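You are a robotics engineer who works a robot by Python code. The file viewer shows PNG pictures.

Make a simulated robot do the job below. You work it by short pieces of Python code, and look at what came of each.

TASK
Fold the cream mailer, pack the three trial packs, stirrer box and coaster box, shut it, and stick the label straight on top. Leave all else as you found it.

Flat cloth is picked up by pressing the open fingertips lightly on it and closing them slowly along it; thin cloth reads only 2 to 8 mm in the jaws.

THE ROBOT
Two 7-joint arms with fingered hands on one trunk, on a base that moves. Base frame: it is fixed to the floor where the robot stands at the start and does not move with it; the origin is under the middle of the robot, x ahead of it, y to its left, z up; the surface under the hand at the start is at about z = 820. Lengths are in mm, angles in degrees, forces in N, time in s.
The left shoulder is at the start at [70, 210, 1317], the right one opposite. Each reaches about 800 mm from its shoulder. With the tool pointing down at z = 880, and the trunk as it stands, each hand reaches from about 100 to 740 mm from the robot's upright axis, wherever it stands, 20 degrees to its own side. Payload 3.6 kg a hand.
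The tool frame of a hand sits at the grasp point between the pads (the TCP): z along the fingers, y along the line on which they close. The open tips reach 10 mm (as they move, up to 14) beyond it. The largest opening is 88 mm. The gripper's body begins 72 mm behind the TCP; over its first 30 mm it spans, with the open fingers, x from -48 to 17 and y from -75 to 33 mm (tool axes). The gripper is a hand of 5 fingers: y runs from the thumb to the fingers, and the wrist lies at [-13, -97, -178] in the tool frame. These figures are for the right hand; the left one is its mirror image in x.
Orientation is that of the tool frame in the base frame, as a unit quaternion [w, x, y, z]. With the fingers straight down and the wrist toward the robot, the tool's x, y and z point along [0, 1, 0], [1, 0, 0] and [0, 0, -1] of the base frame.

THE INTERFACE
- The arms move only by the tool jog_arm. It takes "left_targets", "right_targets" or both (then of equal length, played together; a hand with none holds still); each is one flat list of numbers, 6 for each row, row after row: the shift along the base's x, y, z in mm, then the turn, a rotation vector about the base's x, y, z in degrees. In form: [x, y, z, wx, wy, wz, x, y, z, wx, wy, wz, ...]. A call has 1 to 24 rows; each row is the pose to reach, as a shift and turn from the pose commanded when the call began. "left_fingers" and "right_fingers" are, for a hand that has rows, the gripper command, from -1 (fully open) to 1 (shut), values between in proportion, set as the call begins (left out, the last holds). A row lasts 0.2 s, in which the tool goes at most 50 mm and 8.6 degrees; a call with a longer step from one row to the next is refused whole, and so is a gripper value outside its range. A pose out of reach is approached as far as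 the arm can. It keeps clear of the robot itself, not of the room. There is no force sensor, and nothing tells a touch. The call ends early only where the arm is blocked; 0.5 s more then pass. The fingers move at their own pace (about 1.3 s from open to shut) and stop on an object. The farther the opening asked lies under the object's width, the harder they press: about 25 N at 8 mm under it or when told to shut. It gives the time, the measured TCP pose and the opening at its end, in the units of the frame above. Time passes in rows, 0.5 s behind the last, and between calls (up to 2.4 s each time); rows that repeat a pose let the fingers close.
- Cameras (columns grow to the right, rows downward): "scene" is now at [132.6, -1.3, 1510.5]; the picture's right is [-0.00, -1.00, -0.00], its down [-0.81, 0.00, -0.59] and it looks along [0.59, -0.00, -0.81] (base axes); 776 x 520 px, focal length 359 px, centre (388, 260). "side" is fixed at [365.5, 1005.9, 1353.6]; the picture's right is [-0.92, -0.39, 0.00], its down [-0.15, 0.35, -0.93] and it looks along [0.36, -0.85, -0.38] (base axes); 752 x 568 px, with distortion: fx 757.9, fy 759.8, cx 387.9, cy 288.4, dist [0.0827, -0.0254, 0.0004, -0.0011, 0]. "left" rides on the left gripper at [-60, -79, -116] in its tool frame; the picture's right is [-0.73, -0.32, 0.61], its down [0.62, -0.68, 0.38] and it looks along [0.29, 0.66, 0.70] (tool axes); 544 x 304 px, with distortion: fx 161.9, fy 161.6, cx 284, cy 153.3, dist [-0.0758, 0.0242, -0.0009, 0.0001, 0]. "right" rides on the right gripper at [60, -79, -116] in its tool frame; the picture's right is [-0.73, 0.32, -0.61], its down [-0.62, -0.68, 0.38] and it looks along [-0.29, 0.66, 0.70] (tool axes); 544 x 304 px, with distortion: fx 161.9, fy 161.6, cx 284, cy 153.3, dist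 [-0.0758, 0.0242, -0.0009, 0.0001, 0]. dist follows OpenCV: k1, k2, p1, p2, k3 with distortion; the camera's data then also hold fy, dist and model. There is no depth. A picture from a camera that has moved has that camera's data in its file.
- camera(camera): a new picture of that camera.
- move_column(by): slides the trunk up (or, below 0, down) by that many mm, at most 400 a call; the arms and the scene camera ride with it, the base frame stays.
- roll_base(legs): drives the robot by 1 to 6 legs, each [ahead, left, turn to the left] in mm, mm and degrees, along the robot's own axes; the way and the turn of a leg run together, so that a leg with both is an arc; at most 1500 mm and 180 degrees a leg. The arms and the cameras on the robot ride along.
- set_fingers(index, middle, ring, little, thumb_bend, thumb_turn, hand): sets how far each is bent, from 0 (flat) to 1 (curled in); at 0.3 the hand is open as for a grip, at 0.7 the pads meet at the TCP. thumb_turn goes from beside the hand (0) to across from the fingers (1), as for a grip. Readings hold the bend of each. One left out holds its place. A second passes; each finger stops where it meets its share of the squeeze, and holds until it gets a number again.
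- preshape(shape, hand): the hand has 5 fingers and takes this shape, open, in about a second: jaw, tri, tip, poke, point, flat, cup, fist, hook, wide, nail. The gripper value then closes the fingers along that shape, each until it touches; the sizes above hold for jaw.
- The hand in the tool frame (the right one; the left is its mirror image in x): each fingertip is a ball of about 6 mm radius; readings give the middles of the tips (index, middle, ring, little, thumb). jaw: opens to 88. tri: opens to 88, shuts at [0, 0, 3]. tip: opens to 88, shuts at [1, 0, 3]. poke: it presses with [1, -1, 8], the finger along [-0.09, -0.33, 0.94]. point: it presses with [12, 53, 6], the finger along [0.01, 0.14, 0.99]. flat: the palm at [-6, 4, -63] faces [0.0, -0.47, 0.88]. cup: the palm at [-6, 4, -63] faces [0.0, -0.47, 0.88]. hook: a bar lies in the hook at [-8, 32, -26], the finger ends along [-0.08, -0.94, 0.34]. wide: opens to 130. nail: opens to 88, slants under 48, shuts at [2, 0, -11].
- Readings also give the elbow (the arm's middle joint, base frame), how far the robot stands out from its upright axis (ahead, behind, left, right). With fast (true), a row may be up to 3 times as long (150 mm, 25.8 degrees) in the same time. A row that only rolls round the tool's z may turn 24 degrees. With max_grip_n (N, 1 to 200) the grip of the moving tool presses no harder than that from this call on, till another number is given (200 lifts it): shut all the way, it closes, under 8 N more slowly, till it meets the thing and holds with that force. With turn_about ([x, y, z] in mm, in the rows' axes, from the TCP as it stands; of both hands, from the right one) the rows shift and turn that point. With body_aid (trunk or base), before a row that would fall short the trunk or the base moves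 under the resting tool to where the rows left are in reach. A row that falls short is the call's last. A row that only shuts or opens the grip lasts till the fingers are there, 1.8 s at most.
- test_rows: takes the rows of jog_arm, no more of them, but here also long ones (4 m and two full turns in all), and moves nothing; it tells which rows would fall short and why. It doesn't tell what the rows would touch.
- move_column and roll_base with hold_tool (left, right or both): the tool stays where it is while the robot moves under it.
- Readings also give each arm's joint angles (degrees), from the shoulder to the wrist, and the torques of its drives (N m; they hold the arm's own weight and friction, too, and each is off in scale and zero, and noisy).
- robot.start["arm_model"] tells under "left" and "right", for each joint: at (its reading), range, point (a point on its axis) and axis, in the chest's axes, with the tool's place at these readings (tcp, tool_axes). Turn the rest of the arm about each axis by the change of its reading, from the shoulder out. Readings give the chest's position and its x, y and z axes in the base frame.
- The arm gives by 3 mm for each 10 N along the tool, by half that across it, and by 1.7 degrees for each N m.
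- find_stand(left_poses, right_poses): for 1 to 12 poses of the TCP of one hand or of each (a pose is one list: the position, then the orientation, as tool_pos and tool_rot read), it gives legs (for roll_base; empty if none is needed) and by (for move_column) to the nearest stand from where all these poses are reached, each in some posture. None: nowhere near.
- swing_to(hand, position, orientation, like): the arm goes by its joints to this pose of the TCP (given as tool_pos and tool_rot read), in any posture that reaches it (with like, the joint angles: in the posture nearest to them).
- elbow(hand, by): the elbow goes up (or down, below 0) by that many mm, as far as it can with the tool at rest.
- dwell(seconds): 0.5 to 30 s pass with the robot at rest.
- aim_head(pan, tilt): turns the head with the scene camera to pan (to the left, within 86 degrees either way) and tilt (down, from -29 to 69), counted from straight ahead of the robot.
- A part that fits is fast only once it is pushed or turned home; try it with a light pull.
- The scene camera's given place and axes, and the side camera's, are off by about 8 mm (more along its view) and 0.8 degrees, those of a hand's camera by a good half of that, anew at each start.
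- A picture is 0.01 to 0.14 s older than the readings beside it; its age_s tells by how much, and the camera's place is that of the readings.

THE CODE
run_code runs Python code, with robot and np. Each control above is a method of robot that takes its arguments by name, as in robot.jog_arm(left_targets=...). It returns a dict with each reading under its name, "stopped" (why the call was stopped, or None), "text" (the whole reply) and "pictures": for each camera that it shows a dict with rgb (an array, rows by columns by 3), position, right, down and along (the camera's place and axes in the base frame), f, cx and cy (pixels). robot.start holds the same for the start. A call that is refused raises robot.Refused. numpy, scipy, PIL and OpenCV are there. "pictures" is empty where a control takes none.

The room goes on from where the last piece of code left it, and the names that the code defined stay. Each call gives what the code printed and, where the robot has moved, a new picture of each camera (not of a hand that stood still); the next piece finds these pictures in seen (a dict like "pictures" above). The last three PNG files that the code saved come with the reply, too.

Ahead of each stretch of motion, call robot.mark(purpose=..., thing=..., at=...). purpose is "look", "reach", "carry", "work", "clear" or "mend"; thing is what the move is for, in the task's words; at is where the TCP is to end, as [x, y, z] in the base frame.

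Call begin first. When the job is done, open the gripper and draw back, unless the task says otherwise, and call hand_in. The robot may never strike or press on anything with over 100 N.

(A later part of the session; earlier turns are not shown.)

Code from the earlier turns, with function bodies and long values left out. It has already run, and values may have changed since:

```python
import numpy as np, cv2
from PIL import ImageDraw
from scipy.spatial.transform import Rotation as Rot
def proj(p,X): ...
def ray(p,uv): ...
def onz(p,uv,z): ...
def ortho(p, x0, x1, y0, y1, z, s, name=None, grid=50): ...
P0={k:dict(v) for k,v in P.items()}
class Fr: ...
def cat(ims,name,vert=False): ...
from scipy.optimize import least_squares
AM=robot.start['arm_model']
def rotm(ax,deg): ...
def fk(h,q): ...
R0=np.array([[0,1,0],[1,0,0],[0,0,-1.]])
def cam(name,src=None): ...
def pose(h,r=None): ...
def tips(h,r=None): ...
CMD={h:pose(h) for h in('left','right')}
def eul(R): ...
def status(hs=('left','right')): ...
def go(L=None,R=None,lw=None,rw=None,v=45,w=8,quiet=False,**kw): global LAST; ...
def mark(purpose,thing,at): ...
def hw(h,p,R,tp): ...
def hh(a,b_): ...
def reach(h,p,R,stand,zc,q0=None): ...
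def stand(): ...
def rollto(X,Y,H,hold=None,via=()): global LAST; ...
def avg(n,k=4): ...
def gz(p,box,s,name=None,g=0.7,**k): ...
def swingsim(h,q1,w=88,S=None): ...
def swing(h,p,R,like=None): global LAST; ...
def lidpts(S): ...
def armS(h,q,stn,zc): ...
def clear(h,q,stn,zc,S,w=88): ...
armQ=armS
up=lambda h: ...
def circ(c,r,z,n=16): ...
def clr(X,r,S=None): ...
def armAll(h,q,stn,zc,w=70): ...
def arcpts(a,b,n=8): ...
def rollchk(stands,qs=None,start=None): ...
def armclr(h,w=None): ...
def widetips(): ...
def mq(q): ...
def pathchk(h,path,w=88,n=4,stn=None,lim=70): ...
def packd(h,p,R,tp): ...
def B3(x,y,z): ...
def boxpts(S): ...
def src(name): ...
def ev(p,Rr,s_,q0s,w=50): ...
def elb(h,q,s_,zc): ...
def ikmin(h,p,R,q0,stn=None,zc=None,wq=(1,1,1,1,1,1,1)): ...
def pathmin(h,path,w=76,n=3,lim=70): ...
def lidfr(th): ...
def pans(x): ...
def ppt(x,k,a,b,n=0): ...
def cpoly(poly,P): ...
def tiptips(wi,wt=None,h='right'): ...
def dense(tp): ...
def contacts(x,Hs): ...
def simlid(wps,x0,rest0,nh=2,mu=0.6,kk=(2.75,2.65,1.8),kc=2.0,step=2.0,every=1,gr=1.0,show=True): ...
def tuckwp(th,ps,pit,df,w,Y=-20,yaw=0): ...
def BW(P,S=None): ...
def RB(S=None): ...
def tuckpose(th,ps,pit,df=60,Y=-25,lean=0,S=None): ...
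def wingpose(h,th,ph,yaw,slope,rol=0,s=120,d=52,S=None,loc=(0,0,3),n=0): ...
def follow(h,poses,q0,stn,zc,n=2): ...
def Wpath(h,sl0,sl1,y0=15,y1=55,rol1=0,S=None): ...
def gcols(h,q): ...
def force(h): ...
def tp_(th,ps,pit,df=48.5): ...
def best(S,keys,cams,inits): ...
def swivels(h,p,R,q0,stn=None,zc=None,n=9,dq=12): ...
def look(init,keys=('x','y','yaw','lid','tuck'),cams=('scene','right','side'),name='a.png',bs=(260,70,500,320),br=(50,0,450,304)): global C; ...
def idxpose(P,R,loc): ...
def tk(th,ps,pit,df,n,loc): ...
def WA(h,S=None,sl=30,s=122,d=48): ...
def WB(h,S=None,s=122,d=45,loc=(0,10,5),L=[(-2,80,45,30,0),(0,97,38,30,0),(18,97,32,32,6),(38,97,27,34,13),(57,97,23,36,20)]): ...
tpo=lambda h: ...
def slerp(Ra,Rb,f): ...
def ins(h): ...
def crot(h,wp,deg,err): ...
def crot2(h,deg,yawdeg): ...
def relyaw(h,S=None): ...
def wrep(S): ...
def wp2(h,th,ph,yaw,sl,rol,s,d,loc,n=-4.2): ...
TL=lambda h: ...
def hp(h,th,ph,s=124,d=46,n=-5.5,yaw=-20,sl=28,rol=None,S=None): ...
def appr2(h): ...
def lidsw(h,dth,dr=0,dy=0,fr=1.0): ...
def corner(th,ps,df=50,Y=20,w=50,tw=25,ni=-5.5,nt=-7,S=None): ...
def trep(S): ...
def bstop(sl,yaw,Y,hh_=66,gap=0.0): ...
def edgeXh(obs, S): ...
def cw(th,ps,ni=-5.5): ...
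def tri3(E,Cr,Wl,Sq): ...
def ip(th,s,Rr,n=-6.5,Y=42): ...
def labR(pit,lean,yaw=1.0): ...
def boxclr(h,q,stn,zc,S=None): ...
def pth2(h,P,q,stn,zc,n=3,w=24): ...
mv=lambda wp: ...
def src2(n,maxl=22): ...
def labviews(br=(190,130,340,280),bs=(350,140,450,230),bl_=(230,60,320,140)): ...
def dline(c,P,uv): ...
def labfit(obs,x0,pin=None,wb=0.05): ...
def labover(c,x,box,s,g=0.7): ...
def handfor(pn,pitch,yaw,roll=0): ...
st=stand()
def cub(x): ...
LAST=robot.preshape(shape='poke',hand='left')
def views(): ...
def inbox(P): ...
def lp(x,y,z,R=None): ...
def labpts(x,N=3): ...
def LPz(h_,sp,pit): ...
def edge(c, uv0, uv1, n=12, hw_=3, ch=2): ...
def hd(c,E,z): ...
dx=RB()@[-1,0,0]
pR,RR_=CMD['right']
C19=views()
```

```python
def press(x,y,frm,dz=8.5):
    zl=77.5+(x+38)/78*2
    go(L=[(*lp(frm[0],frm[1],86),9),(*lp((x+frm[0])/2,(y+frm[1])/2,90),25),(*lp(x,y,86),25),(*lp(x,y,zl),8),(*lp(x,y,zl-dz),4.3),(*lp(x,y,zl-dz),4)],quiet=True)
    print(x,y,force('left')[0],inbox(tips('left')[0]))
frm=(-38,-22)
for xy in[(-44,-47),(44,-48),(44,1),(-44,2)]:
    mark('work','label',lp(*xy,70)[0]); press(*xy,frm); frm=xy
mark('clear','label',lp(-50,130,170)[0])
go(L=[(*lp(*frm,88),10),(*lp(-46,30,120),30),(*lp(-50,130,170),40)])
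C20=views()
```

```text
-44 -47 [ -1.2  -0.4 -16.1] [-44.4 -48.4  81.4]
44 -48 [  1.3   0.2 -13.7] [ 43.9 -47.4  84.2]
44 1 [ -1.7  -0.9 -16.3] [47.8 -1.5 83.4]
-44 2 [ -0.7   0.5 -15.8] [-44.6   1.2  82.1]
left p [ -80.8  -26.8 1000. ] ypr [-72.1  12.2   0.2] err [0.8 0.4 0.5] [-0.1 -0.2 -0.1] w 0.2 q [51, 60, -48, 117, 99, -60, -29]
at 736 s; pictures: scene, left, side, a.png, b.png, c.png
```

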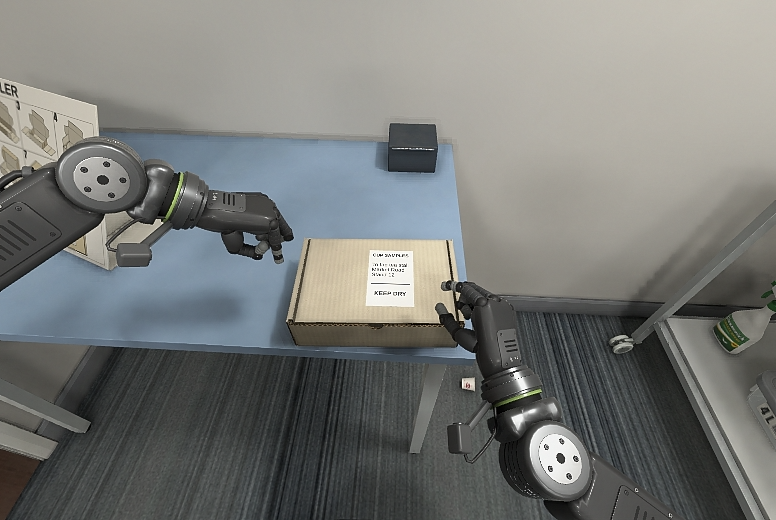

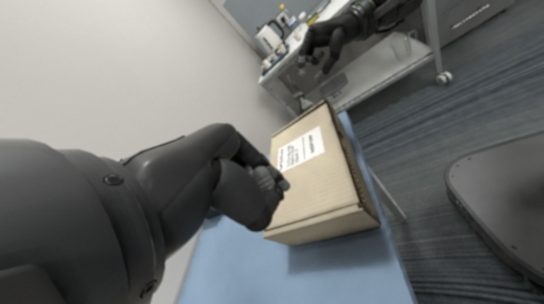

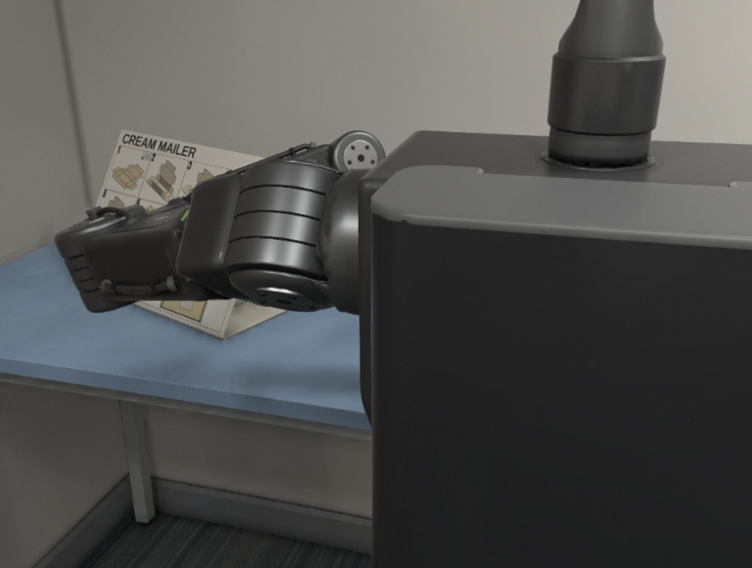

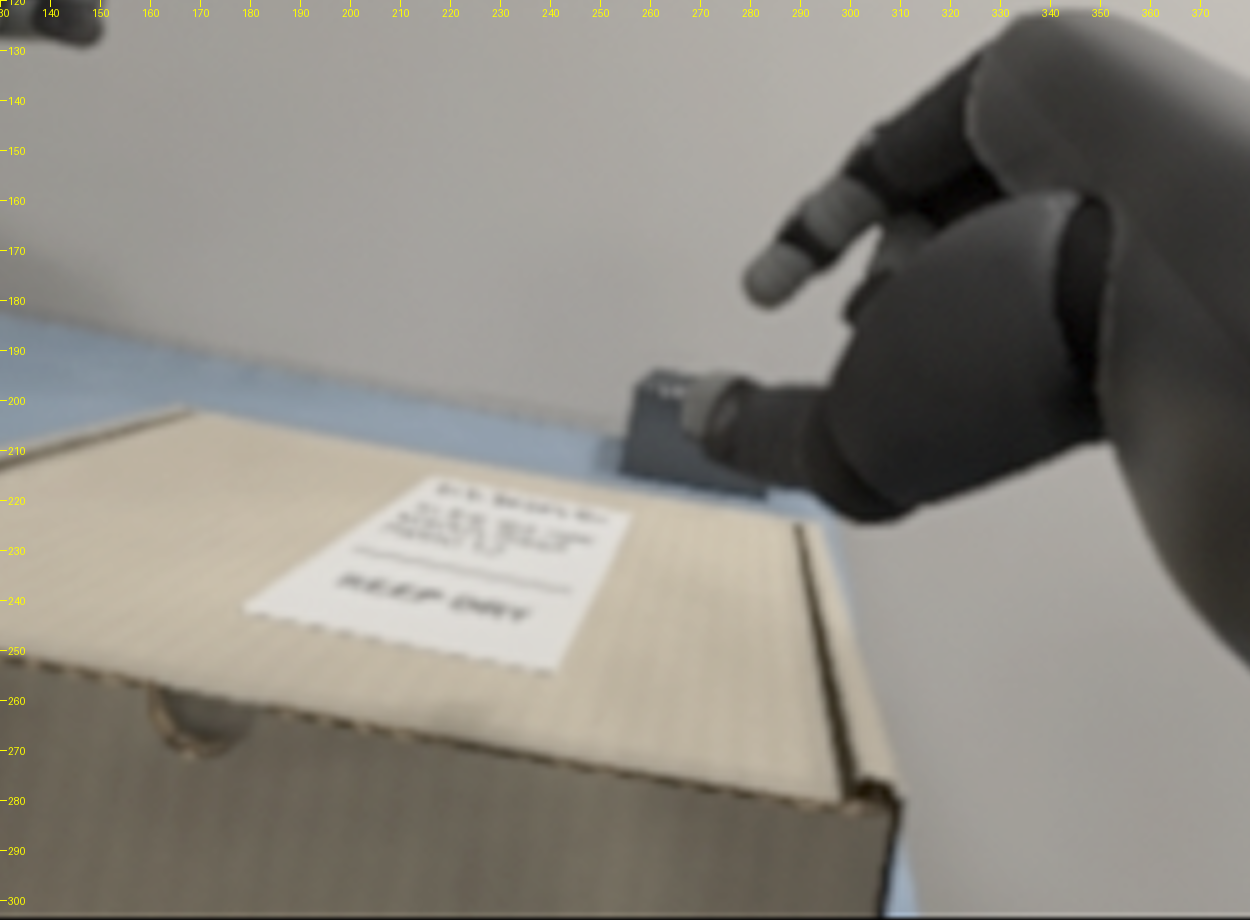

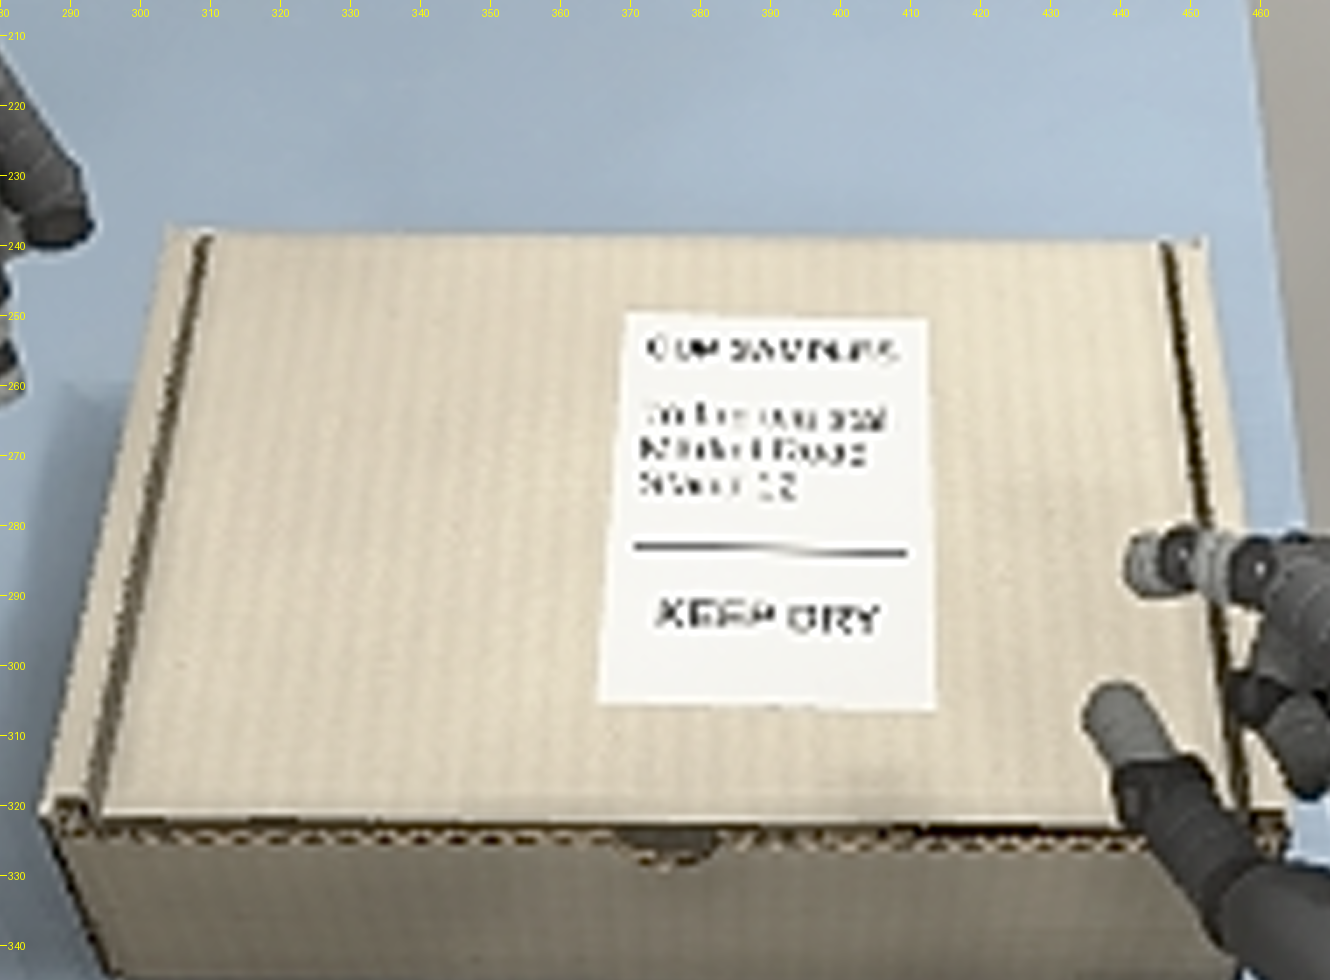

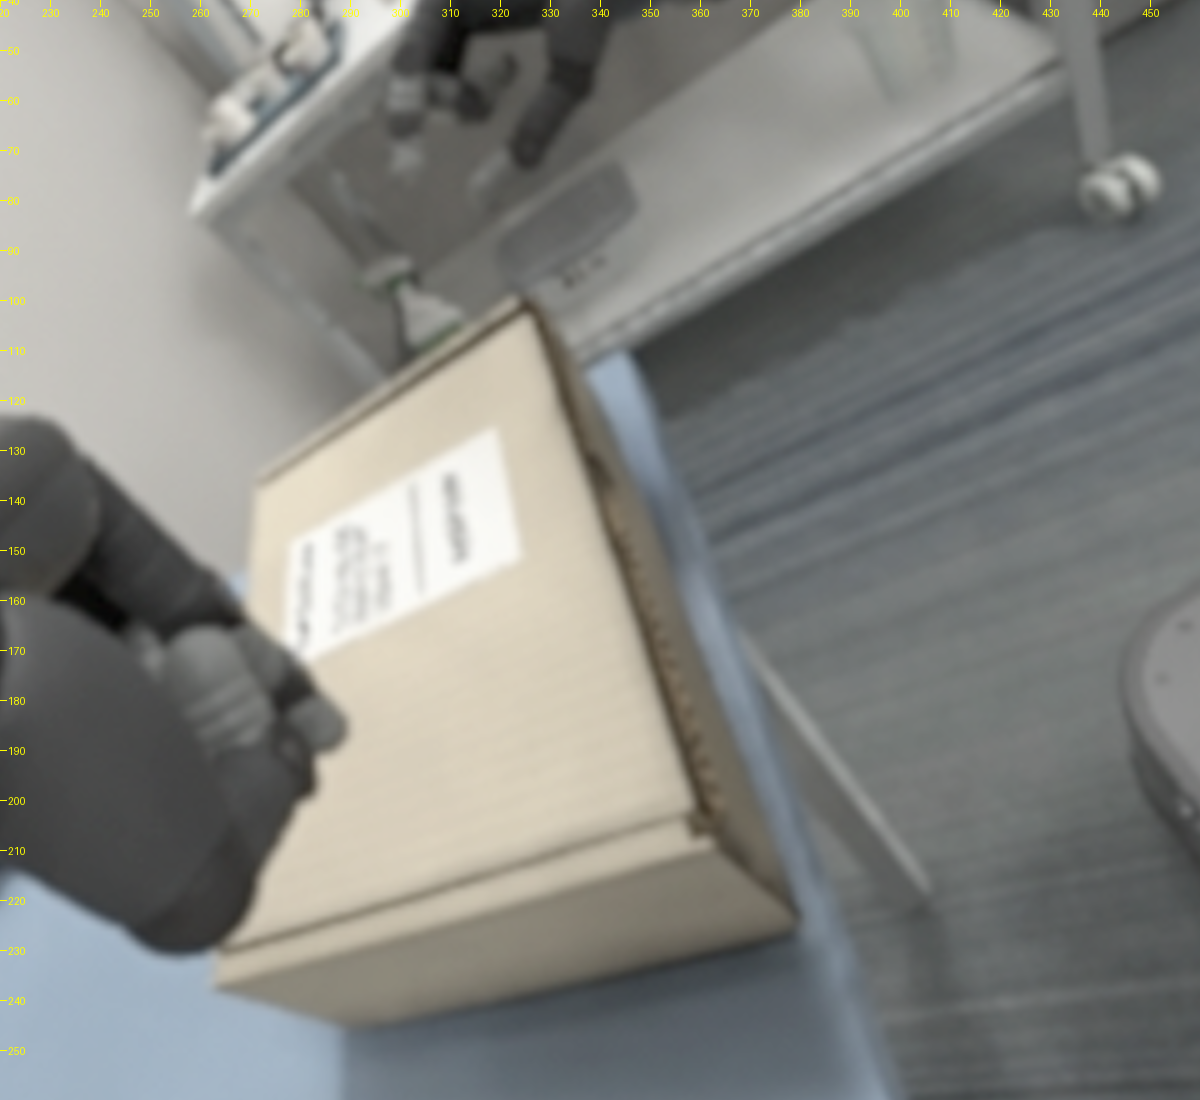

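```python
s_=C20['scene']
print('label far',hd(s_,edge(s_,(372,249.6),(410,250.6),hw_=2),900.5),'near',hd(s_,edge(s_,(368,305.5),(411,306.5),hw_=2),897.5),'left',hd(s_,edge(s_,(369.2,253),(365.5,302),hw_=2),899),'right',hd(s_,edge(s_,(412.5,254),(413.6,303),hw_=2),899))
print('lid front',hd(s_,edge(s_,(300,321.8),(440,322.8),hw_=1.5),897),'back',hd(s_,edge(s_,(314,238.2),(442,239.2),ch=0,hw_=2),902))
print('cup',onz(s_,(468,384),22))
mark('look','paper cup',pose('right')[0])
LAST=robot.aim_head(pan=-70,tilt=55)
H1=avg('scene'); ortho(H1,-1300,700,-1700,0,0,0.6,'a.png',grid=100)
```

```text
label far ([58.8, -25.4], np.float64(-1.15)) near ([-55.0, -23.3], np.float64(-1.09)) left ([0.2, 13.8], np.float64(-0.89)) right ([-0.8, -62.1], np.float64(-0.99))
lid front ([-84.5, 5.9], np.float64(0.12)) back ([84.6, -1.9], np.float64(0.18))
cup [[ 150.32 -480.5    22.  ]]
at 738 s; pictures: scene, side, a.png
```

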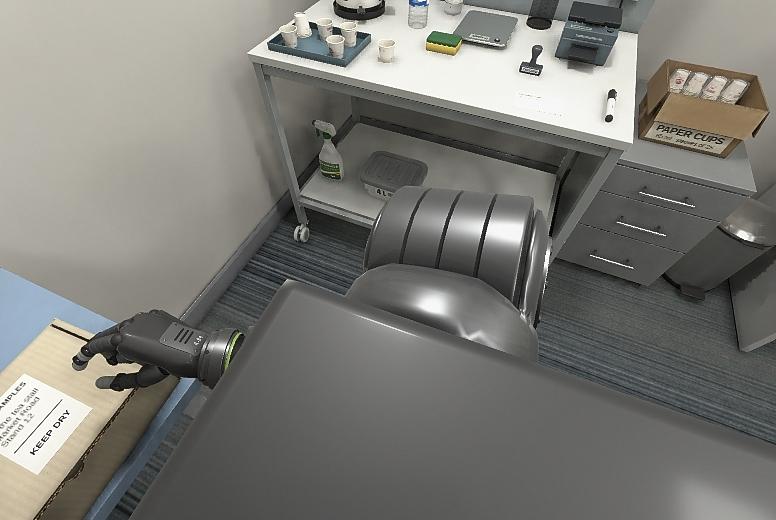

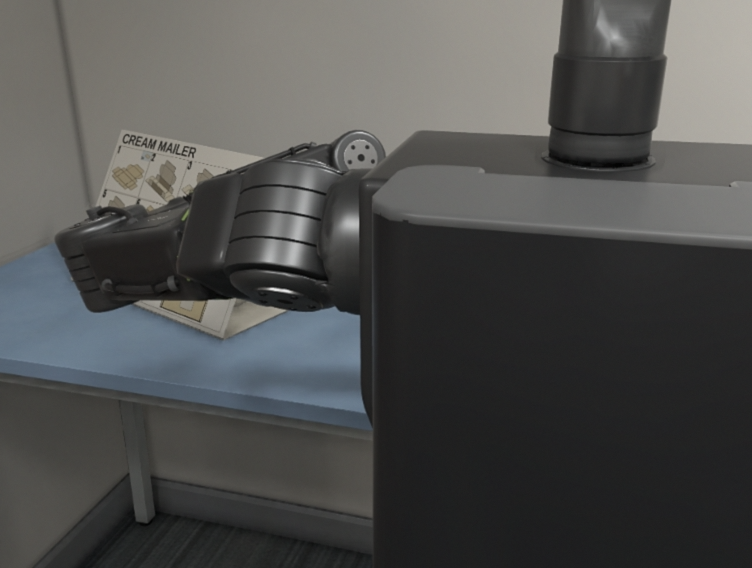

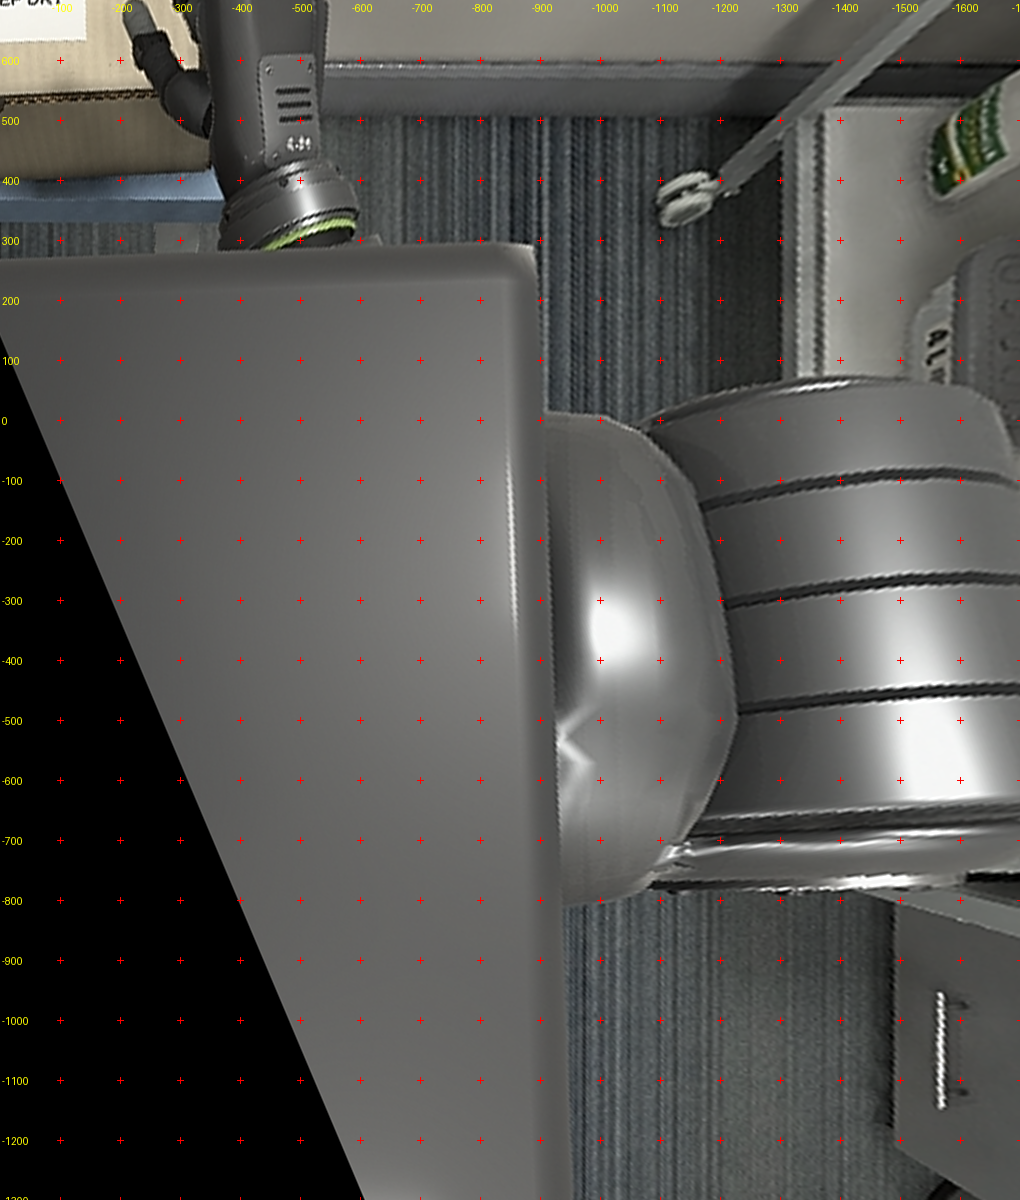

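```python
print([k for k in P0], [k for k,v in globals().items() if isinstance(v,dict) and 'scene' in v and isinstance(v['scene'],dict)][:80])
ims=[]
for n in P0:
    c0=cam(n,P0); u=proj(c0,np.array([[201,-240,843.]]))[0]; print(n,u.round(1),c0['position'].round())
    if 0<u[0]<c0['rgb'].shape[1] and 0<u[1]<c0['rgb'].shape[0]:
        d=np.linalg.norm(c0['position']-[201,-240,843]); r=int(55*c0['f']/d)
        ims.append(gz(c0,(int(u[0])-r,int(u[1])-r,int(u[0])+r,int(u[1])+r),230/r,g=0.9,tick=10))
cat(ims,'a.png')
gz(H1,(260,0,420,80),10,'b.png',g=1.0)
for uv in[(248,54),(632,143)]:
    d=ray(H1,uv)[0]; o=H1['position']; print([(o+d*(z-o[2])/d[2]).round().tolist() for z in(750,800,850)])
print(onz(H1,[(300,241),(296,236)],0))
```

```text
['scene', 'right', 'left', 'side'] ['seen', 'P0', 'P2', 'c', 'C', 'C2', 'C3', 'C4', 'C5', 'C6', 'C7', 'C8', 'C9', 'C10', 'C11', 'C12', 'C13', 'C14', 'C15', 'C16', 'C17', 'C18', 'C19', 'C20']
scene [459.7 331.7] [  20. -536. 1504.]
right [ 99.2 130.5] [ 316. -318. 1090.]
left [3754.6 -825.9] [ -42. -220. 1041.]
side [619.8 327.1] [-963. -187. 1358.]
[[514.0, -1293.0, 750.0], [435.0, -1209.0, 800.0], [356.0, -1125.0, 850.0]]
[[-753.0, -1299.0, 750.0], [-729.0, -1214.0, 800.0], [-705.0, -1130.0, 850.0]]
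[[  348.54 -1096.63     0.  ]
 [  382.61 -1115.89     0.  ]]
at 738 s; pictures: a.png, b.png
```

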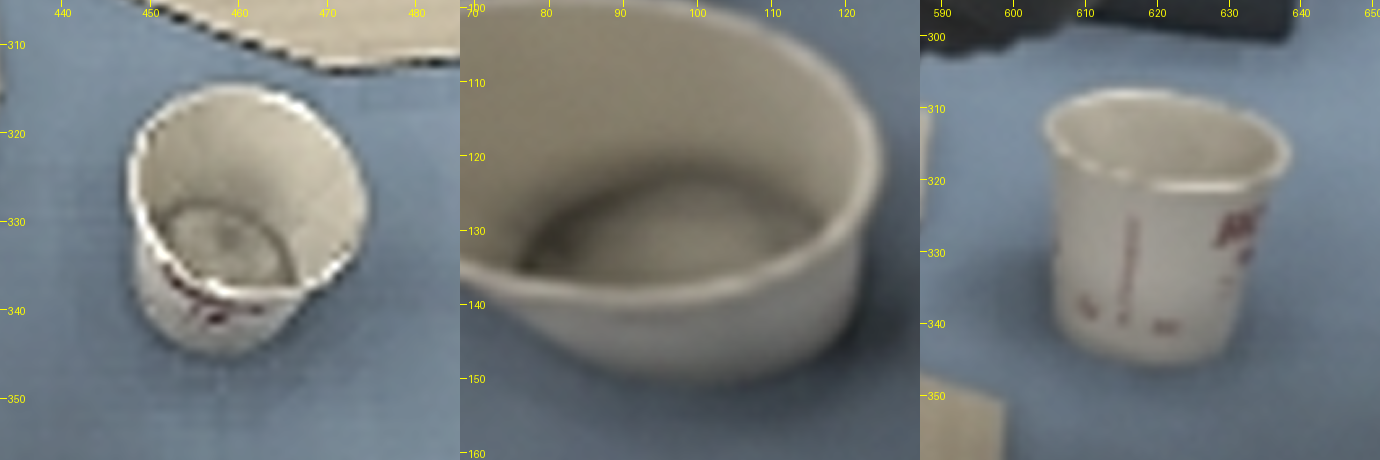

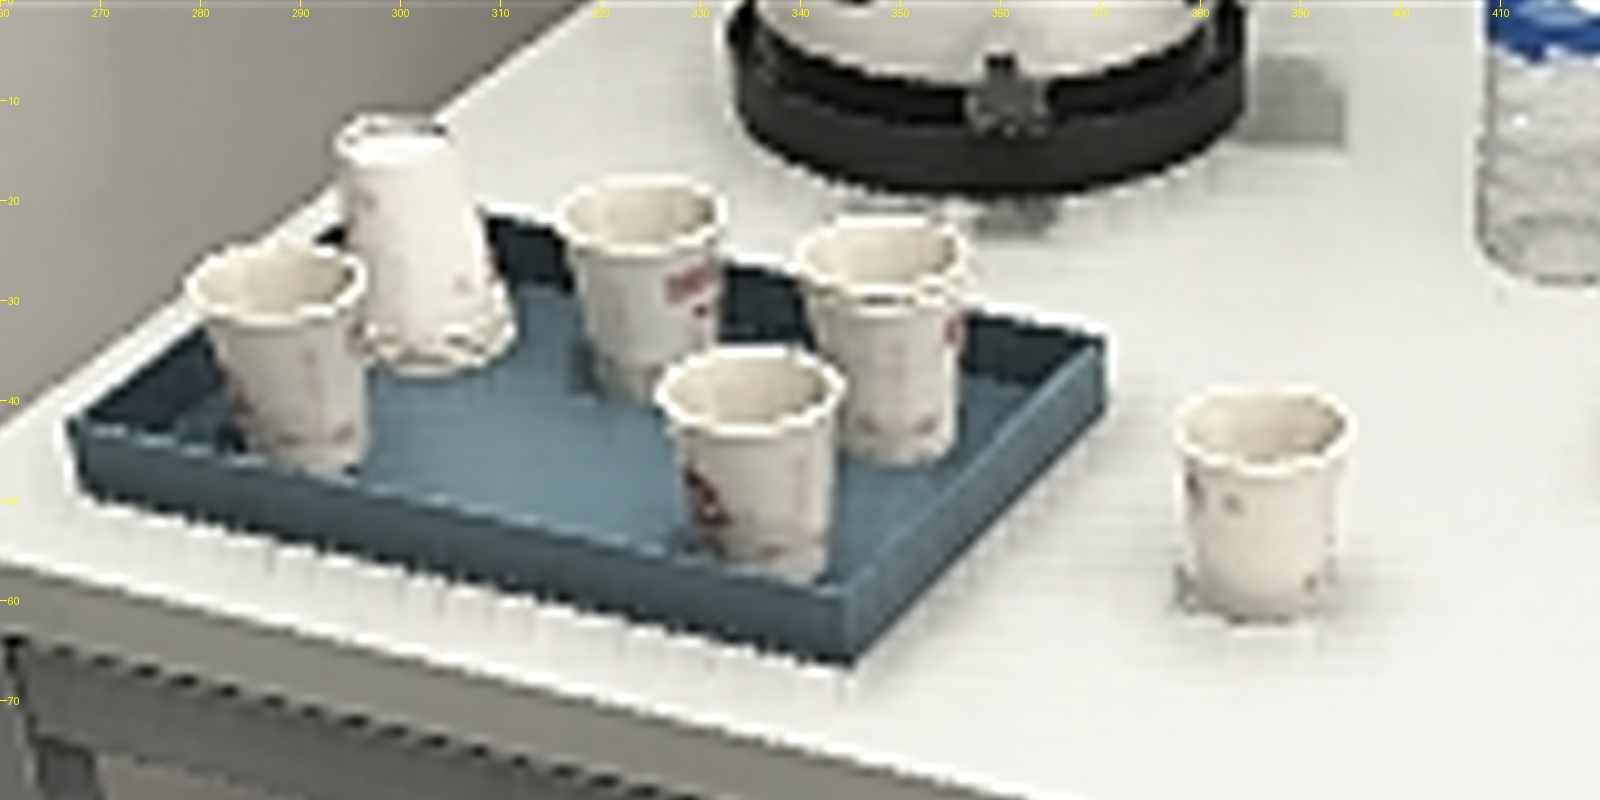

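```python
ims=[]
Fs=Fr(*st)
for c in(C19['left'],C20['left']):
    I=gz(c,(400,100,544,304),4,tick=20); d=ImageDraw.Draw(I)
    for z,xf,col in((200,267,(255,0,0)),(200,225,(255,255,0)),(300,225,(0,255,0)),(300,267,(0,255,255))):
        P=np.array([Fs.w([x,y,z]) for x,y in[(0,-222),(xf-100,-222),(xf,-222),(xf,-100),(xf,0),(xf,100),(xf,222)]]); u=(proj(c,P)-[400,100])*4; d.line([tuple(a) for a in u],fill=col)
    ims.append(I)
cat(ims,'a.png')
def pickR(a,p,yaw=0): return rotm([0,0,1],yaw)@rotm([0,1,0],-p)@rotm([1,0,0],a)@R0
def placeR(a,psi): return rotm([0,0,1],psi)@rotm([1,0,0],a-90)@R0
print(pickR(30,20).T@[0,-1,0],placeR(30,-30).T@[0,0,1])
pc=np.array([150,-484,23.])
import time; t0=time.time()
for s_ in[(-420,-560,0),(-420,-700,0),(-380,-720,15),(-360,-760,25)]:
    for zc in(470,560):
        o=[reach('left',pc,pickR(a,20),s_,zc,q0=[40,30,-60,80,0,-30,-20]) for a in(30,42)]; print(s_,zc,[(round(m),q) for m,q in o])
pp=np.array([201,-240,848.])
for s_ in[(-380,-200,0),(-380,-100,0),(-300,-30,0),(-340,-20,-20)]:
    for zc in(1200,):
        o=[reach('left',pp,placeR(a,ps),s_,zc,q0=[50,30,-60,70,60,-30,-20]) for a in(30,42) for ps in(-20,-35)]; print(s_,zc,[round(m) for m,q in o],o[0][1],o[2][1])
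print(time.time()-t0, AM['left']['range'])
```

```text
[-0.87  0.   -0.5 ] [-0.87  0.   -0.5 ]
(-420, -560, 0) 470 [(17, [18, -6, -36, 68, -56, -63, 49]), (11, [21, -12, -34, 55, -69, -68, 51])]
(-420, -560, 0) 560 [(16, [30, -7, -57, 35, -51, -59, 79]), (-12, [37, -17, -64, 12, -50, -61, 84])]
(-420, -700, 0) 470 [(28, [11, 8, -24, 82, -45, -53, 38]), (24, [12, 2, -23, 74, -62, -57, 40])]
(-420, -700, 0) 560 [(33, [19, 10, -38, 57, -53, -48, 66]), (25, [22, 2, -37, 44, -67, -55, 69])]
(-380, -720, 15) 470 [(28, [17, 7, -41, 79, -43, -53, 40]), (23, [17, 0, -40, 71, -59, -57, 42])]
(-380, -720, 15) 560 [(28, [25, 5, -57, 52, -50, -48, 70]), (19, [28, -4, -58, 37, -61, -55, 73])]
(-360, -760, 25) 470 [(31, [23, 8, -52, 75, -37, -50, 43]), (24, [22, 1, -50, 67, -53, -54, 43])]
(-360, -760, 25) 560 [(25, [30, 2, -67, 46, -48, -43, 73]), (15, [32, -8, -69, 30, -58, -50, 77])]
(-380, -200, 0) 1200 [37, 19, 41, 29] [41, 14, -46, 57, 99, -43, -3] [46, 18, -58, 66, 87, -37, 12]
(-380, -100, 0) 1200 [24, -8, 28, 17] [46, 1, -54, 46, 100, -35, -2] [52, 5, -67, 54, 85, -30, 19]
(-300, -30, 0) 1200 [27, 19, 27, 23] [45, 4, -73, 65, 79, -19, 33] [49, 4, -76, 70, 52, -27, 58]
(-340, -20, -20) 1200 [47, 40, 47, 45] [37, 24, -57, 77, 66, -19, 46] [40, 24, -59, 82, 44, -30, 63]
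3.924398899078369 [[-66.0, 170.0], [-23.0, 147.0], [-147.0, 147.0], [2.0, 144.0], [-164.0, 164.0], [-81.0, 81.0], [-172.0, 172.0]]
at 738 s; pictures: a.png
```

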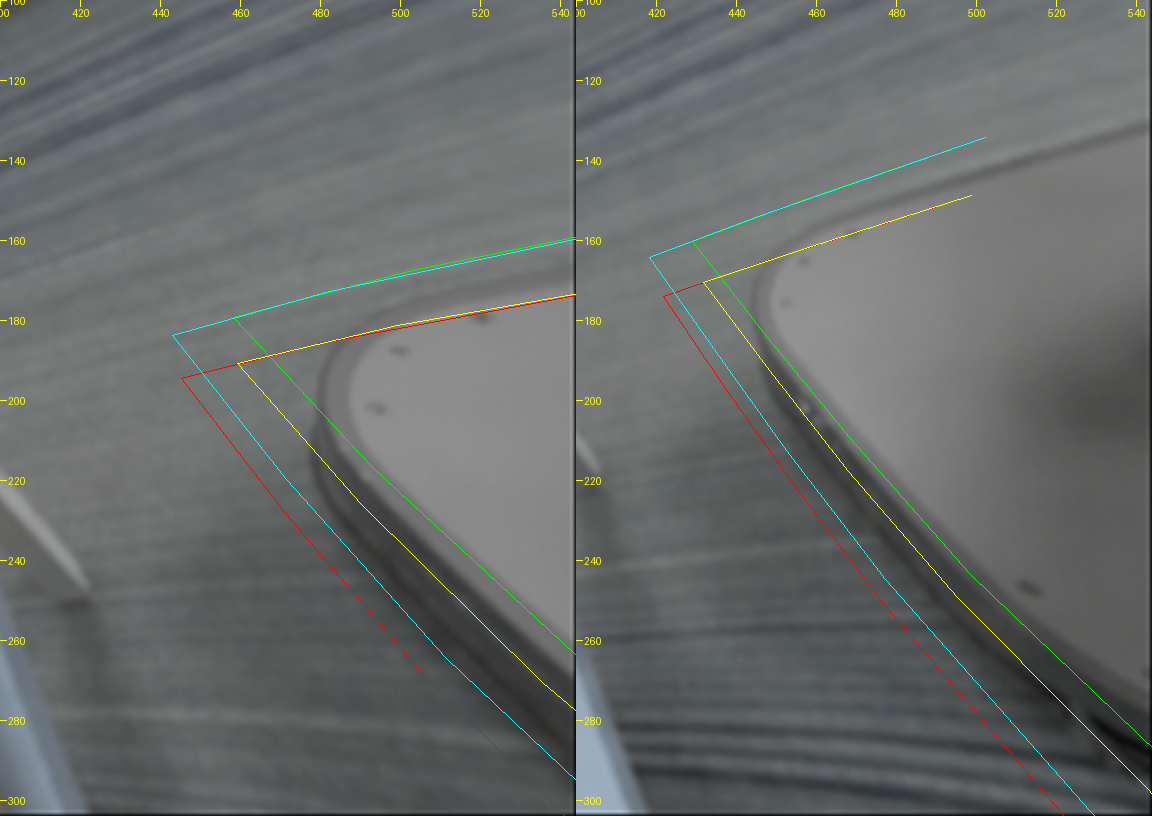

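```python
print(LAST['stands out'],LAST['trunk travel left (down, up)'],onz(C20['scene'],[(410,453),(420,453)],0))
S3_=(-435,-640,4)
for zc in(490,530,560):
    print(zc,[(round(m),q) for m,q in[reach('left',pc,pickR(a,20),S3_,zc,q0=[20,10,-40,60,-50,-50,60]) for a in(30,36)]])
rollchk([S3_])
src2('armQ'); src2('clr',25); src2('armAll')
```

```text
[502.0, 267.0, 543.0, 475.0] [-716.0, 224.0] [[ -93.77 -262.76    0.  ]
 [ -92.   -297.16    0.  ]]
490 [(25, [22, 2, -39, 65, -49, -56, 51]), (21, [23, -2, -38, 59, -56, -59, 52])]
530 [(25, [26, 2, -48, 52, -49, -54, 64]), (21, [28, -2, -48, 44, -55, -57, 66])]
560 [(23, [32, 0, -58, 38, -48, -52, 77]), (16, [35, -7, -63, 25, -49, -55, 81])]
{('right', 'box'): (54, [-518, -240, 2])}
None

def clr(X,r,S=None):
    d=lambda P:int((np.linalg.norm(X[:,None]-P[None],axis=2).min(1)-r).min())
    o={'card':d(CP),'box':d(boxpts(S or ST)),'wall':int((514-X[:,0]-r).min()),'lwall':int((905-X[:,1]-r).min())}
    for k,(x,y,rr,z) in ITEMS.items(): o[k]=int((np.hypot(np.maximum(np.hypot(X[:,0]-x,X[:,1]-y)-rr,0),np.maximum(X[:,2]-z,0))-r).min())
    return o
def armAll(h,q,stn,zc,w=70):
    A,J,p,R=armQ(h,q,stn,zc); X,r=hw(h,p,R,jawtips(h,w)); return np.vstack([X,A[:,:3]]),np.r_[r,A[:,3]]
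at 738 s; pictures: none, as the robot has not moved
```

```python
zc=LAST['chest position'][2]; Fs=Fr(*st)
print(LAST['right_joint angles'])
for q in([35,12,-25,105,80,15,-45],[40,10,-20,100,80,15,-45],[45,12,-15,95,70,10,-40]):
    A,J,p_,R_=armQ('right',q,st,zc); X,r=armAll('right',q,st,zc); Xl=np.array([Fs.l(x) for x in X])
    print(q,p_.round(),Fs.l(p_).round(),eul(R_).round(),'elbow',Fs.l(J[3]).round(),'right',(Xl[:,1]-r).min().round(),'low',((Xl[:,2]-r).min()-zc).round(),'ahead',(Xl[:,0]+r).max().round())
qRp=[38,10,-20,102,80,15,-45]
swingsim('right',qRp,20)
```

```text
[-12.4, 41.5, -38.3, 139.9, 109.7, 36.9, -67.0]
[35, 12, -25, 105, 80, 15, -45] [  77. -228. 1250.] [ 604.  -66. 1250.] [ 33. 103.  10.] elbow [ 265. -264.  949.] right -326.0 low -294.0 ahead 617.0
[40, 10, -20, 100, 80, 15, -45] [ 105. -265. 1287.] [ 631. -105. 1287.] [ 29. 106.  13.] elbow [ 286. -256.  966.] right -318.0 low -276.0 ahead 645.0
[45, 12, -15, 95, 70, 10, -40] [ 131. -308. 1315.] [ 655. -149. 1315.] [ 22. 105.   7.] elbow [ 303. -269.  988.] right -331.0 low -254.0 ahead 672.0
   [-127. -254.  987.] [25. 65. 27.] [] index/middle 196
   [ -88. -256. 1013.] [27. 72. 24.] [] index/middle 188
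   [ -52. -258. 1044.] [27. 79. 22.] [] thumb/middle 186
   [ -19. -260. 1078.] [28. 85. 19.] [] thumb/middle 193
   [  11. -263. 1115.] [28. 90. 17.] [] cam/middle 183
   [  38. -265. 1154.] [28. 95. 16.] [] cam/middle 176
   [  61. -266. 1194.] [29. 99. 15.] [] cam/middle 179
   [  81. -265. 1236.] [ 29. 103.  14.] [] cam/middle 192
   [  97. -263. 1279.] [ 30. 106.  13.] [] cam/middle 211
at 738 s; pictures: none, as the robot has not moved
```

```python
def env(h,q,stn,zc,w=70):
    X,r=armAll(h,q,stn,zc,w); F=Fr(*stn); Xl=np.array([F.l(x) for x in X])
    def bx(P,lo,hi): return int((np.linalg.norm(np.maximum(np.maximum(np.array(lo)-P,P-np.array(hi)),0),axis=1)-r).min())
    return dict(base=bx(Xl,[-267,-222,0],[267,222,255]),top=bx(X,[-128,-325,730],[514,945,820]),leg=bx(X,[-100,-302,0],[-50,-258,800]),box=bx(X,[-120,-295,820],[65,-15,904]),cart=bx(X,[-730,-1700,0],[400,-1095,1000]),floor=int((X[:,2]-r).min()))
S3_=(-430,-655,4)
qRp=[33,20,-32,98,80,15,-45]
A,J,p_,R_=armQ('right',qRp,st,zc); pRp,RRp=p_,R_; print(p_.round(),eul(R_).round(),env('right',qRp,S3_,1181),env('right',qRp,S3_,520),env('right',qRp,(-380,-200,0),1181))
Rp=pickR(33,20); ZCP=520
qLh=reach('left',pc+[-15,-20,130],Rp,S3_,ZCP,q0=[20,10,-40,60,-50,-50,60]); qLp=reach('left',pc,Rp,S3_,ZCP,q0=qLh[1]); print(qLh,qLp,env('left',qLp[1],S3_,ZCP))
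for z in(1181,1100,1000,900,800,700,600,520): print(z,env('left',qLh[1],S3_,z))
q0=np.array(LAST['left_joint angles']); print(q0)
for f in np.linspace(0,1,9):
    q=q0+(np.array(qLh[1])-q0)*f; print(armQ('left',q,S3_,1181)[2].round(),env('left',q,S3_,1181))
```

```text
[ 113. -226. 1140.] [29. 88.  4.] {'base': 636, 'top': 419, 'leg': 466, 'box': 405, 'cart': 93, 'floor': 887} {'base': 21, 'top': 400, 'leg': 384, 'box': 496, 'cart': 93, 'floor': 226} {'base': 636, 'top': 153, 'leg': 183, 'box': 106, 'cart': 530, 'floor': 887}
(np.float64(17.148134855608433), [14, -4, -27, 89, -51, -64, 25]) (np.float64(24.96388664675456), [23, 2, -42, 56, -53, -55, 59]) {'base': -62, 'top': 282, 'leg': 130, 'box': 358, 'cart': 480, 'floor': -1}
1181 {'base': 574, 'top': 149, 'leg': 192, 'box': 167, 'cart': 464, 'floor': 796}
1100 {'base': 493, 'top': 137, 'leg': 170, 'box': 167, 'cart': 464, 'floor': 715}
1000 {'base': 393, 'top': 137, 'leg': 169, 'box': 186, 'cart': 464, 'floor': 615}
900 {'base': 293, 'top': 164, 'leg': 169, 'box': 206, 'cart': 464, 'floor': 515}
800 {'base': 193, 'top': 185, 'leg': 169, 'box': 228, 'cart': 464, 'floor': 415}
700 {'base': 93, 'top': 210, 'leg': 169, 'box': 256, 'cart': 464, 'floor': 315}
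600 {'base': -6, 'top': 240, 'leg': 169, 'box': 305, 'cart': 464, 'floor': 215}
520 {'base': -62, 'top': 282, 'leg': 169, 'box': 358, 'cart': 464, 'floor': 135}
[ 51.5  60.3 -47.9 117.2  99.1 -60.3 -29.2]
[   9. -484. 1004.] {'base': 751, 'top': 204, 'leg': 238, 'box': 161, 'cart': 564, 'floor': 986}
[  54. -489.  971.] {'base': 732, 'top': 184, 'leg': 229, 'box': 124, 'cart': 557, 'floor': 956}
[  94. -493.  943.] {'base': 716, 'top': 158, 'leg': 190, 'box': 89, 'cart': 552, 'floor': 928}
[ 128. -496.  918.] {'base': 688, 'top': 127, 'leg': 158, 'box': 58, 'cart': 549, 'floor': 902}
[ 151. -497.  894.] {'base': 651, 'top': 101, 'leg': 133, 'box': 39, 'cart': 550, 'floor': 877}
[ 164. -496.  872.] {'base': 620, 'top': 86, 'leg': 123, 'box': 48, 'cart': 536, 'floor': 853}
[ 166. -494.  851.] {'base': 596, 'top': 91, 'leg': 131, 'box': 79, 'cart': 511, 'floor': 831}
[ 156. -494.  833.] {'base': 581, 'top': 116, 'leg': 156, 'box': 121, 'cart': 487, 'floor': 811}
[ 137. -498.  819.] {'base': 574, 'top': 149, 'leg': 192, 'box': 167, 'cart': 464, 'floor': 796}
at 738 s; pictures: none, as the robot has not moved
```

```python
rg=np.array(AM['left']['range'])
def basecl(h,q,zc):
    A,J,p,R=armQ(h,q,(0,0,0),zc); P=A[:,:3]; return (np.linalg.norm(np.maximum(np.maximum(np.array([-267,-222,0])-P,P-np.array([255,222,255])),0),axis=1)-A[:,3]).min()
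def solve(Rp,x0,pc=pc):
    def f(x):
        q=x[:7]; s_=(x[7],x[8],x[9]); zc=x[10]; F=Fr(*s_); a,b_,_,_=fk('left',q); pl=F.l(pc)-[2,-3,zc]; Rl=F.R.T@Rp
        m=np.minimum(q-rg[:,0],rg[:,1]-q)
        return np.r_[3*(a-pl),9*np.degrees(Rot.from_matrix(b_@Rl.T).as_rotvec()),0.5*np.clip(30-m,0,None),0.5*max(0,45-basecl('left',q,zc)),0.03*(x[8]+640),0.2*(x[9]-4),0.02*(zc-560)]
    s=least_squares(f,x0,bounds=(np.r_[rg[:,0],-700,-680,-15,470],np.r_[rg[:,1],-380,-500,15,700]),diff_step=1e-3,max_nfev=60); return s.x
for a,p in((33,20),(33,10),(33,0),(30,10)):
    x=solve(pickR(a,p),[35,30,-60,60,-30,-50,60,-450,-650,4,540]); print(a,p,x.round(),env('left',x[:7],tuple(x[7:10]),x[10]),armQ('left',x[:7],(0,0,0),x[10])[1][3].round())
```

```text
33 20 [  54.    7. -118.   31.    6.  -54.   96. -501. -680.   -3.  536.] {'base': 37, 'top': 304, 'leg': 132, 'box': 385, 'cart': 479, 'floor': 0} [311. 218. 345.]
33 10 [  52.    6. -101.   32.    6.  -52.   75. -489. -678.   -1.  538.] {'base': 39, 'top': 298, 'leg': 121, 'box': 379, 'cart': 479, 'floor': 7} [311. 213. 346.]
33 0 [  56.    6. -114.   35.   26.  -52.   70. -457. -677.   -1.  558.] {'base': 66, 'top': 261, 'leg': 106, 'box': 344, 'cart': 479, 'floor': 12} [318. 215. 377.]
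30 10 [  51.    6.  -98.   35.    3.  -51.   76. -477. -668.    0.  545.] {'base': 39, 'top': 286, 'leg': 104, 'box': 366, 'cart': 483, 'floor': 7} [307. 214. 349.]
at 738 s; pictures: none, as the robot has not moved
```

```python
S3_=(-470,-670,0); ZCP=540; Rp=pickR(33,10)
qP,e=ikmin('left',pc,Rp,np.array([52,6,-101,32,6,-52,75.]),S3_,ZCP); print(qP.round(),e,env('left',qP,S3_,ZCP))
ph=pc+[-10,-25,120]
qH,e=ikmin('left',ph,Rp,qP,S3_,ZCP); print(qH.round(),e,env('left',qH,S3_,ZCP))
for z in(1181,1000,800,600): print(z,env('left',qH,S3_,z))
for f in np.linspace(0,1,9):
    q=q0+(qH-q0)*f; print(armQ('left',q,S3_,1181)[2].round(),env('left',q,S3_,1181))
print(env('right',qRp,S3_,1181),env('right',qRp,S3_,ZCP))
swingsim('right',qRp,20); rollchk([S3_],qs={'right':qRp})
```

```text
[  52.    8. -102.   39.    4.  -57.   77.] 0.024956257396458698 {'base': 38, 'top': 283, 'leg': 95, 'box': 364, 'cart': 479, 'floor': 7}
[ 63.  21. -98.  75.  11. -79.  70.] 0.05074676779783447 {'base': 103, 'top': 246, 'leg': 23, 'box': 337, 'cart': 454, 'floor': 127}
1181 {'base': 595, 'top': 155, 'leg': 195, 'box': 102, 'cart': 454, 'floor': 768}
1000 {'base': 448, 'top': 7, 'leg': 44, 'box': 24, 'cart': 454, 'floor': 587}
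800 {'base': 305, 'top': 25, 'leg': 23, 'box': 115, 'cart': 454, 'floor': 387}
600 {'base': 150, 'top': 193, 'leg': 23, 'box': 285, 'cart': 454, 'floor': 187}
[ -21. -530. 1004.] {'base': 751, 'top': 233, 'leg': 264, 'box': 164, 'cart': 517, 'floor': 986}
[   0. -529.  955.] {'base': 713, 'top': 205, 'leg': 238, 'box': 141, 'cart': 517, 'floor': 944}
[  17. -527.  908.] {'base': 677, 'top': 184, 'leg': 218, 'box': 120, 'cart': 517, 'floor': 895}
[  32. -524.  865.] {'base': 644, 'top': 172, 'leg': 207, 'box': 104, 'cart': 521, 'floor': 847}
[  48. -520.  828.] {'base': 616, 'top': 167, 'leg': 196, 'box': 94, 'cart': 525, 'floor': 807}
[  65. -514.  800.] {'base': 594, 'top': 163, 'leg': 189, 'box': 89, 'cart': 502, 'floor': 778}
[  86. -508.  782.] {'base': 582, 'top': 157, 'leg': 187, 'box': 88, 'cart': 483, 'floor': 763}
[ 111. -506.  776.] {'base': 582, 'top': 152, 'leg': 189, 'box': 91, 'cart': 468, 'floor': 763}
[ 140. -509.  784.] {'base': 595, 'top': 155, 'leg': 195, 'box': 102, 'cart': 454, 'floor': 768}
{'base': 636, 'top': 461, 'leg': 498, 'box': 451, 'cart': 60, 'floor': 887} {'base': 34, 'top': 443, 'leg': 422, 'box': 523, 'cart': 60, 'floor': 246}
   [-127. -254.  987.] [25. 65. 27.] [] index/middle 196
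   [ -95. -252.  997.] [27. 70. 24.] [] index/middle 186
   [ -62. -250. 1011.] [28. 74. 20.] [] index/middle 181
   [ -30. -247. 1026.] [28. 78. 17.] [] thumb/middle 181
   [   1. -244. 1045.] [29. 81. 14.] [] thumb/middle 184
   [  31. -241. 1065.] [29. 83. 11.] [] cam/middle 173
   [  60. -237. 1088.] [29. 85.  9.] [] cam/middle 162
   [  87. -232. 1113.] [29. 87.  7.] [] cam/middle 157
   [ 113. -226. 1140.] [29. 88.  4.] [] cam/middle 157
{}
at 738 s; pictures: none, as the robot has not moved
```

```python
qH=qP+[11,-1,8,6,-4,3,-8]
A,J,p_,R_=armQ('left',qH,S3_,ZCP); print(qH.round(),p_.round(),eul(R_).round(),eul(Rp).round())
for z in(1181,1100,1000,900,800,600,ZCP): print(z,env('left',qH,S3_,z))
for f in np.linspace(0,1,9):
    q=q0+(qH-q0)*f; print(armQ('left',q,S3_,1181)[2].round(),env('left',q,S3_,1181))
```

```text
[ 63.   7. -94.  45.   0. -54.  69.] [ 247. -556.  163.] [ 2. 24. 28.] [ 6. 12. 32.]
1181 {'base': 659, 'top': 193, 'leg': 223, 'box': 147, 'cart': 428, 'floor': 781}
1100 {'base': 589, 'top': 127, 'leg': 159, 'box': 105, 'cart': 428, 'floor': 700}
1000 {'base': 508, 'top': 72, 'leg': 102, 'box': 96, 'cart': 428, 'floor': 600}
900 {'base': 428, 'top': 66, 'leg': 91, 'box': 107, 'cart': 428, 'floor': 500}
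800 {'base': 338, 'top': 82, 'leg': 91, 'box': 154, 'cart': 428, 'floor': 400}
600 {'base': 156, 'top': 212, 'leg': 91, 'box': 300, 'cart': 428, 'floor': 200}
540 {'base': 101, 'top': 259, 'leg': 91, 'box': 349, 'cart': 428, 'floor': 140}
[ -21. -530. 1004.] {'base': 751, 'top': 233, 'leg': 264, 'box': 164, 'cart': 517, 'floor': 986}
[  27. -530.  957.] {'base': 720, 'top': 207, 'leg': 241, 'box': 135, 'cart': 517, 'floor': 944}
[  67. -532.  909.] {'base': 688, 'top': 189, 'leg': 216, 'box': 111, 'cart': 518, 'floor': 899}
[ 100. -533.  862.] {'base': 658, 'top': 175, 'leg': 198, 'box': 94, 'cart': 519, 'floor': 850}
[ 129. -534.  823.] {'base': 635, 'top': 163, 'leg': 188, 'box': 86, 'cart': 517, 'floor': 810}
[ 157. -534.  795.] {'base': 622, 'top': 159, 'leg': 185, 'box': 86, 'cart': 491, 'floor': 782}
[ 186. -536.  781.] {'base': 622, 'top': 162, 'leg': 191, 'box': 98, 'cart': 468, 'floor': 771}
[ 216. -542.  784.] {'base': 637, 'top': 174, 'leg': 204, 'box': 119, 'cart': 448, 'floor': 768}
[ 247. -556.  804.] {'base': 659, 'top': 193, 'leg': 223, 'box': 147, 'cart': 428, 'floor': 781}
at 738 s; pictures: none, as the robot has not moved
```

```python
mark('clear','label',pRp)
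swing('right',pRp,RRp,like=qRp)
q=LAST['right_joint angles']; print(env('right',q,S3_,1181),env('right',q,S3_,ZCP),LAST['stands out'])
if env('right',q,S3_,1181)['cart']>35:
    mark('mend','paper cup',[-21,-530,1004])
    LAST=robot.aim_head(pan=12,tilt=52)
    rollto(*S3_); st=stand(); status()
```

```text
None target [ 113.1 -226.2 1140. ]
right p [ 113.4 -225.1 1138.9] ypr [29.  87.9  4.7] err [0. 0. 0.] [0. 0. 0.] w 16.2 q [31, 19, -30, 100, 80, 13, -46]
{'base': 629, 'top': 462, 'leg': 498, 'box': 452, 'cart': 66, 'floor': 880} {'base': 25, 'top': 443, 'leg': 421, 'box': 522, 'cart': 66, 'floor': 239} [652.0, 267.0, 544.0, 365.0]
stand [-467.4 -672.6    0.4] None
left p [ -16.3 -527.8 1000.9] ypr [-74.1  12.1   0.1] err [0. 0. 0.] [0. 0. 0.] w 0.2 q [51, 60, -48, 117, 99, -60, -29]
right p [ 172.1 -735.7 1139.6] ypr [27.1 88.   4.7] err [0. 0. 0.] [0. 0. 0.] w 16.2 q [31, 19, -30, 99, 80, 13, -46]
at 745 s; pictures: scene, right, left, side
```

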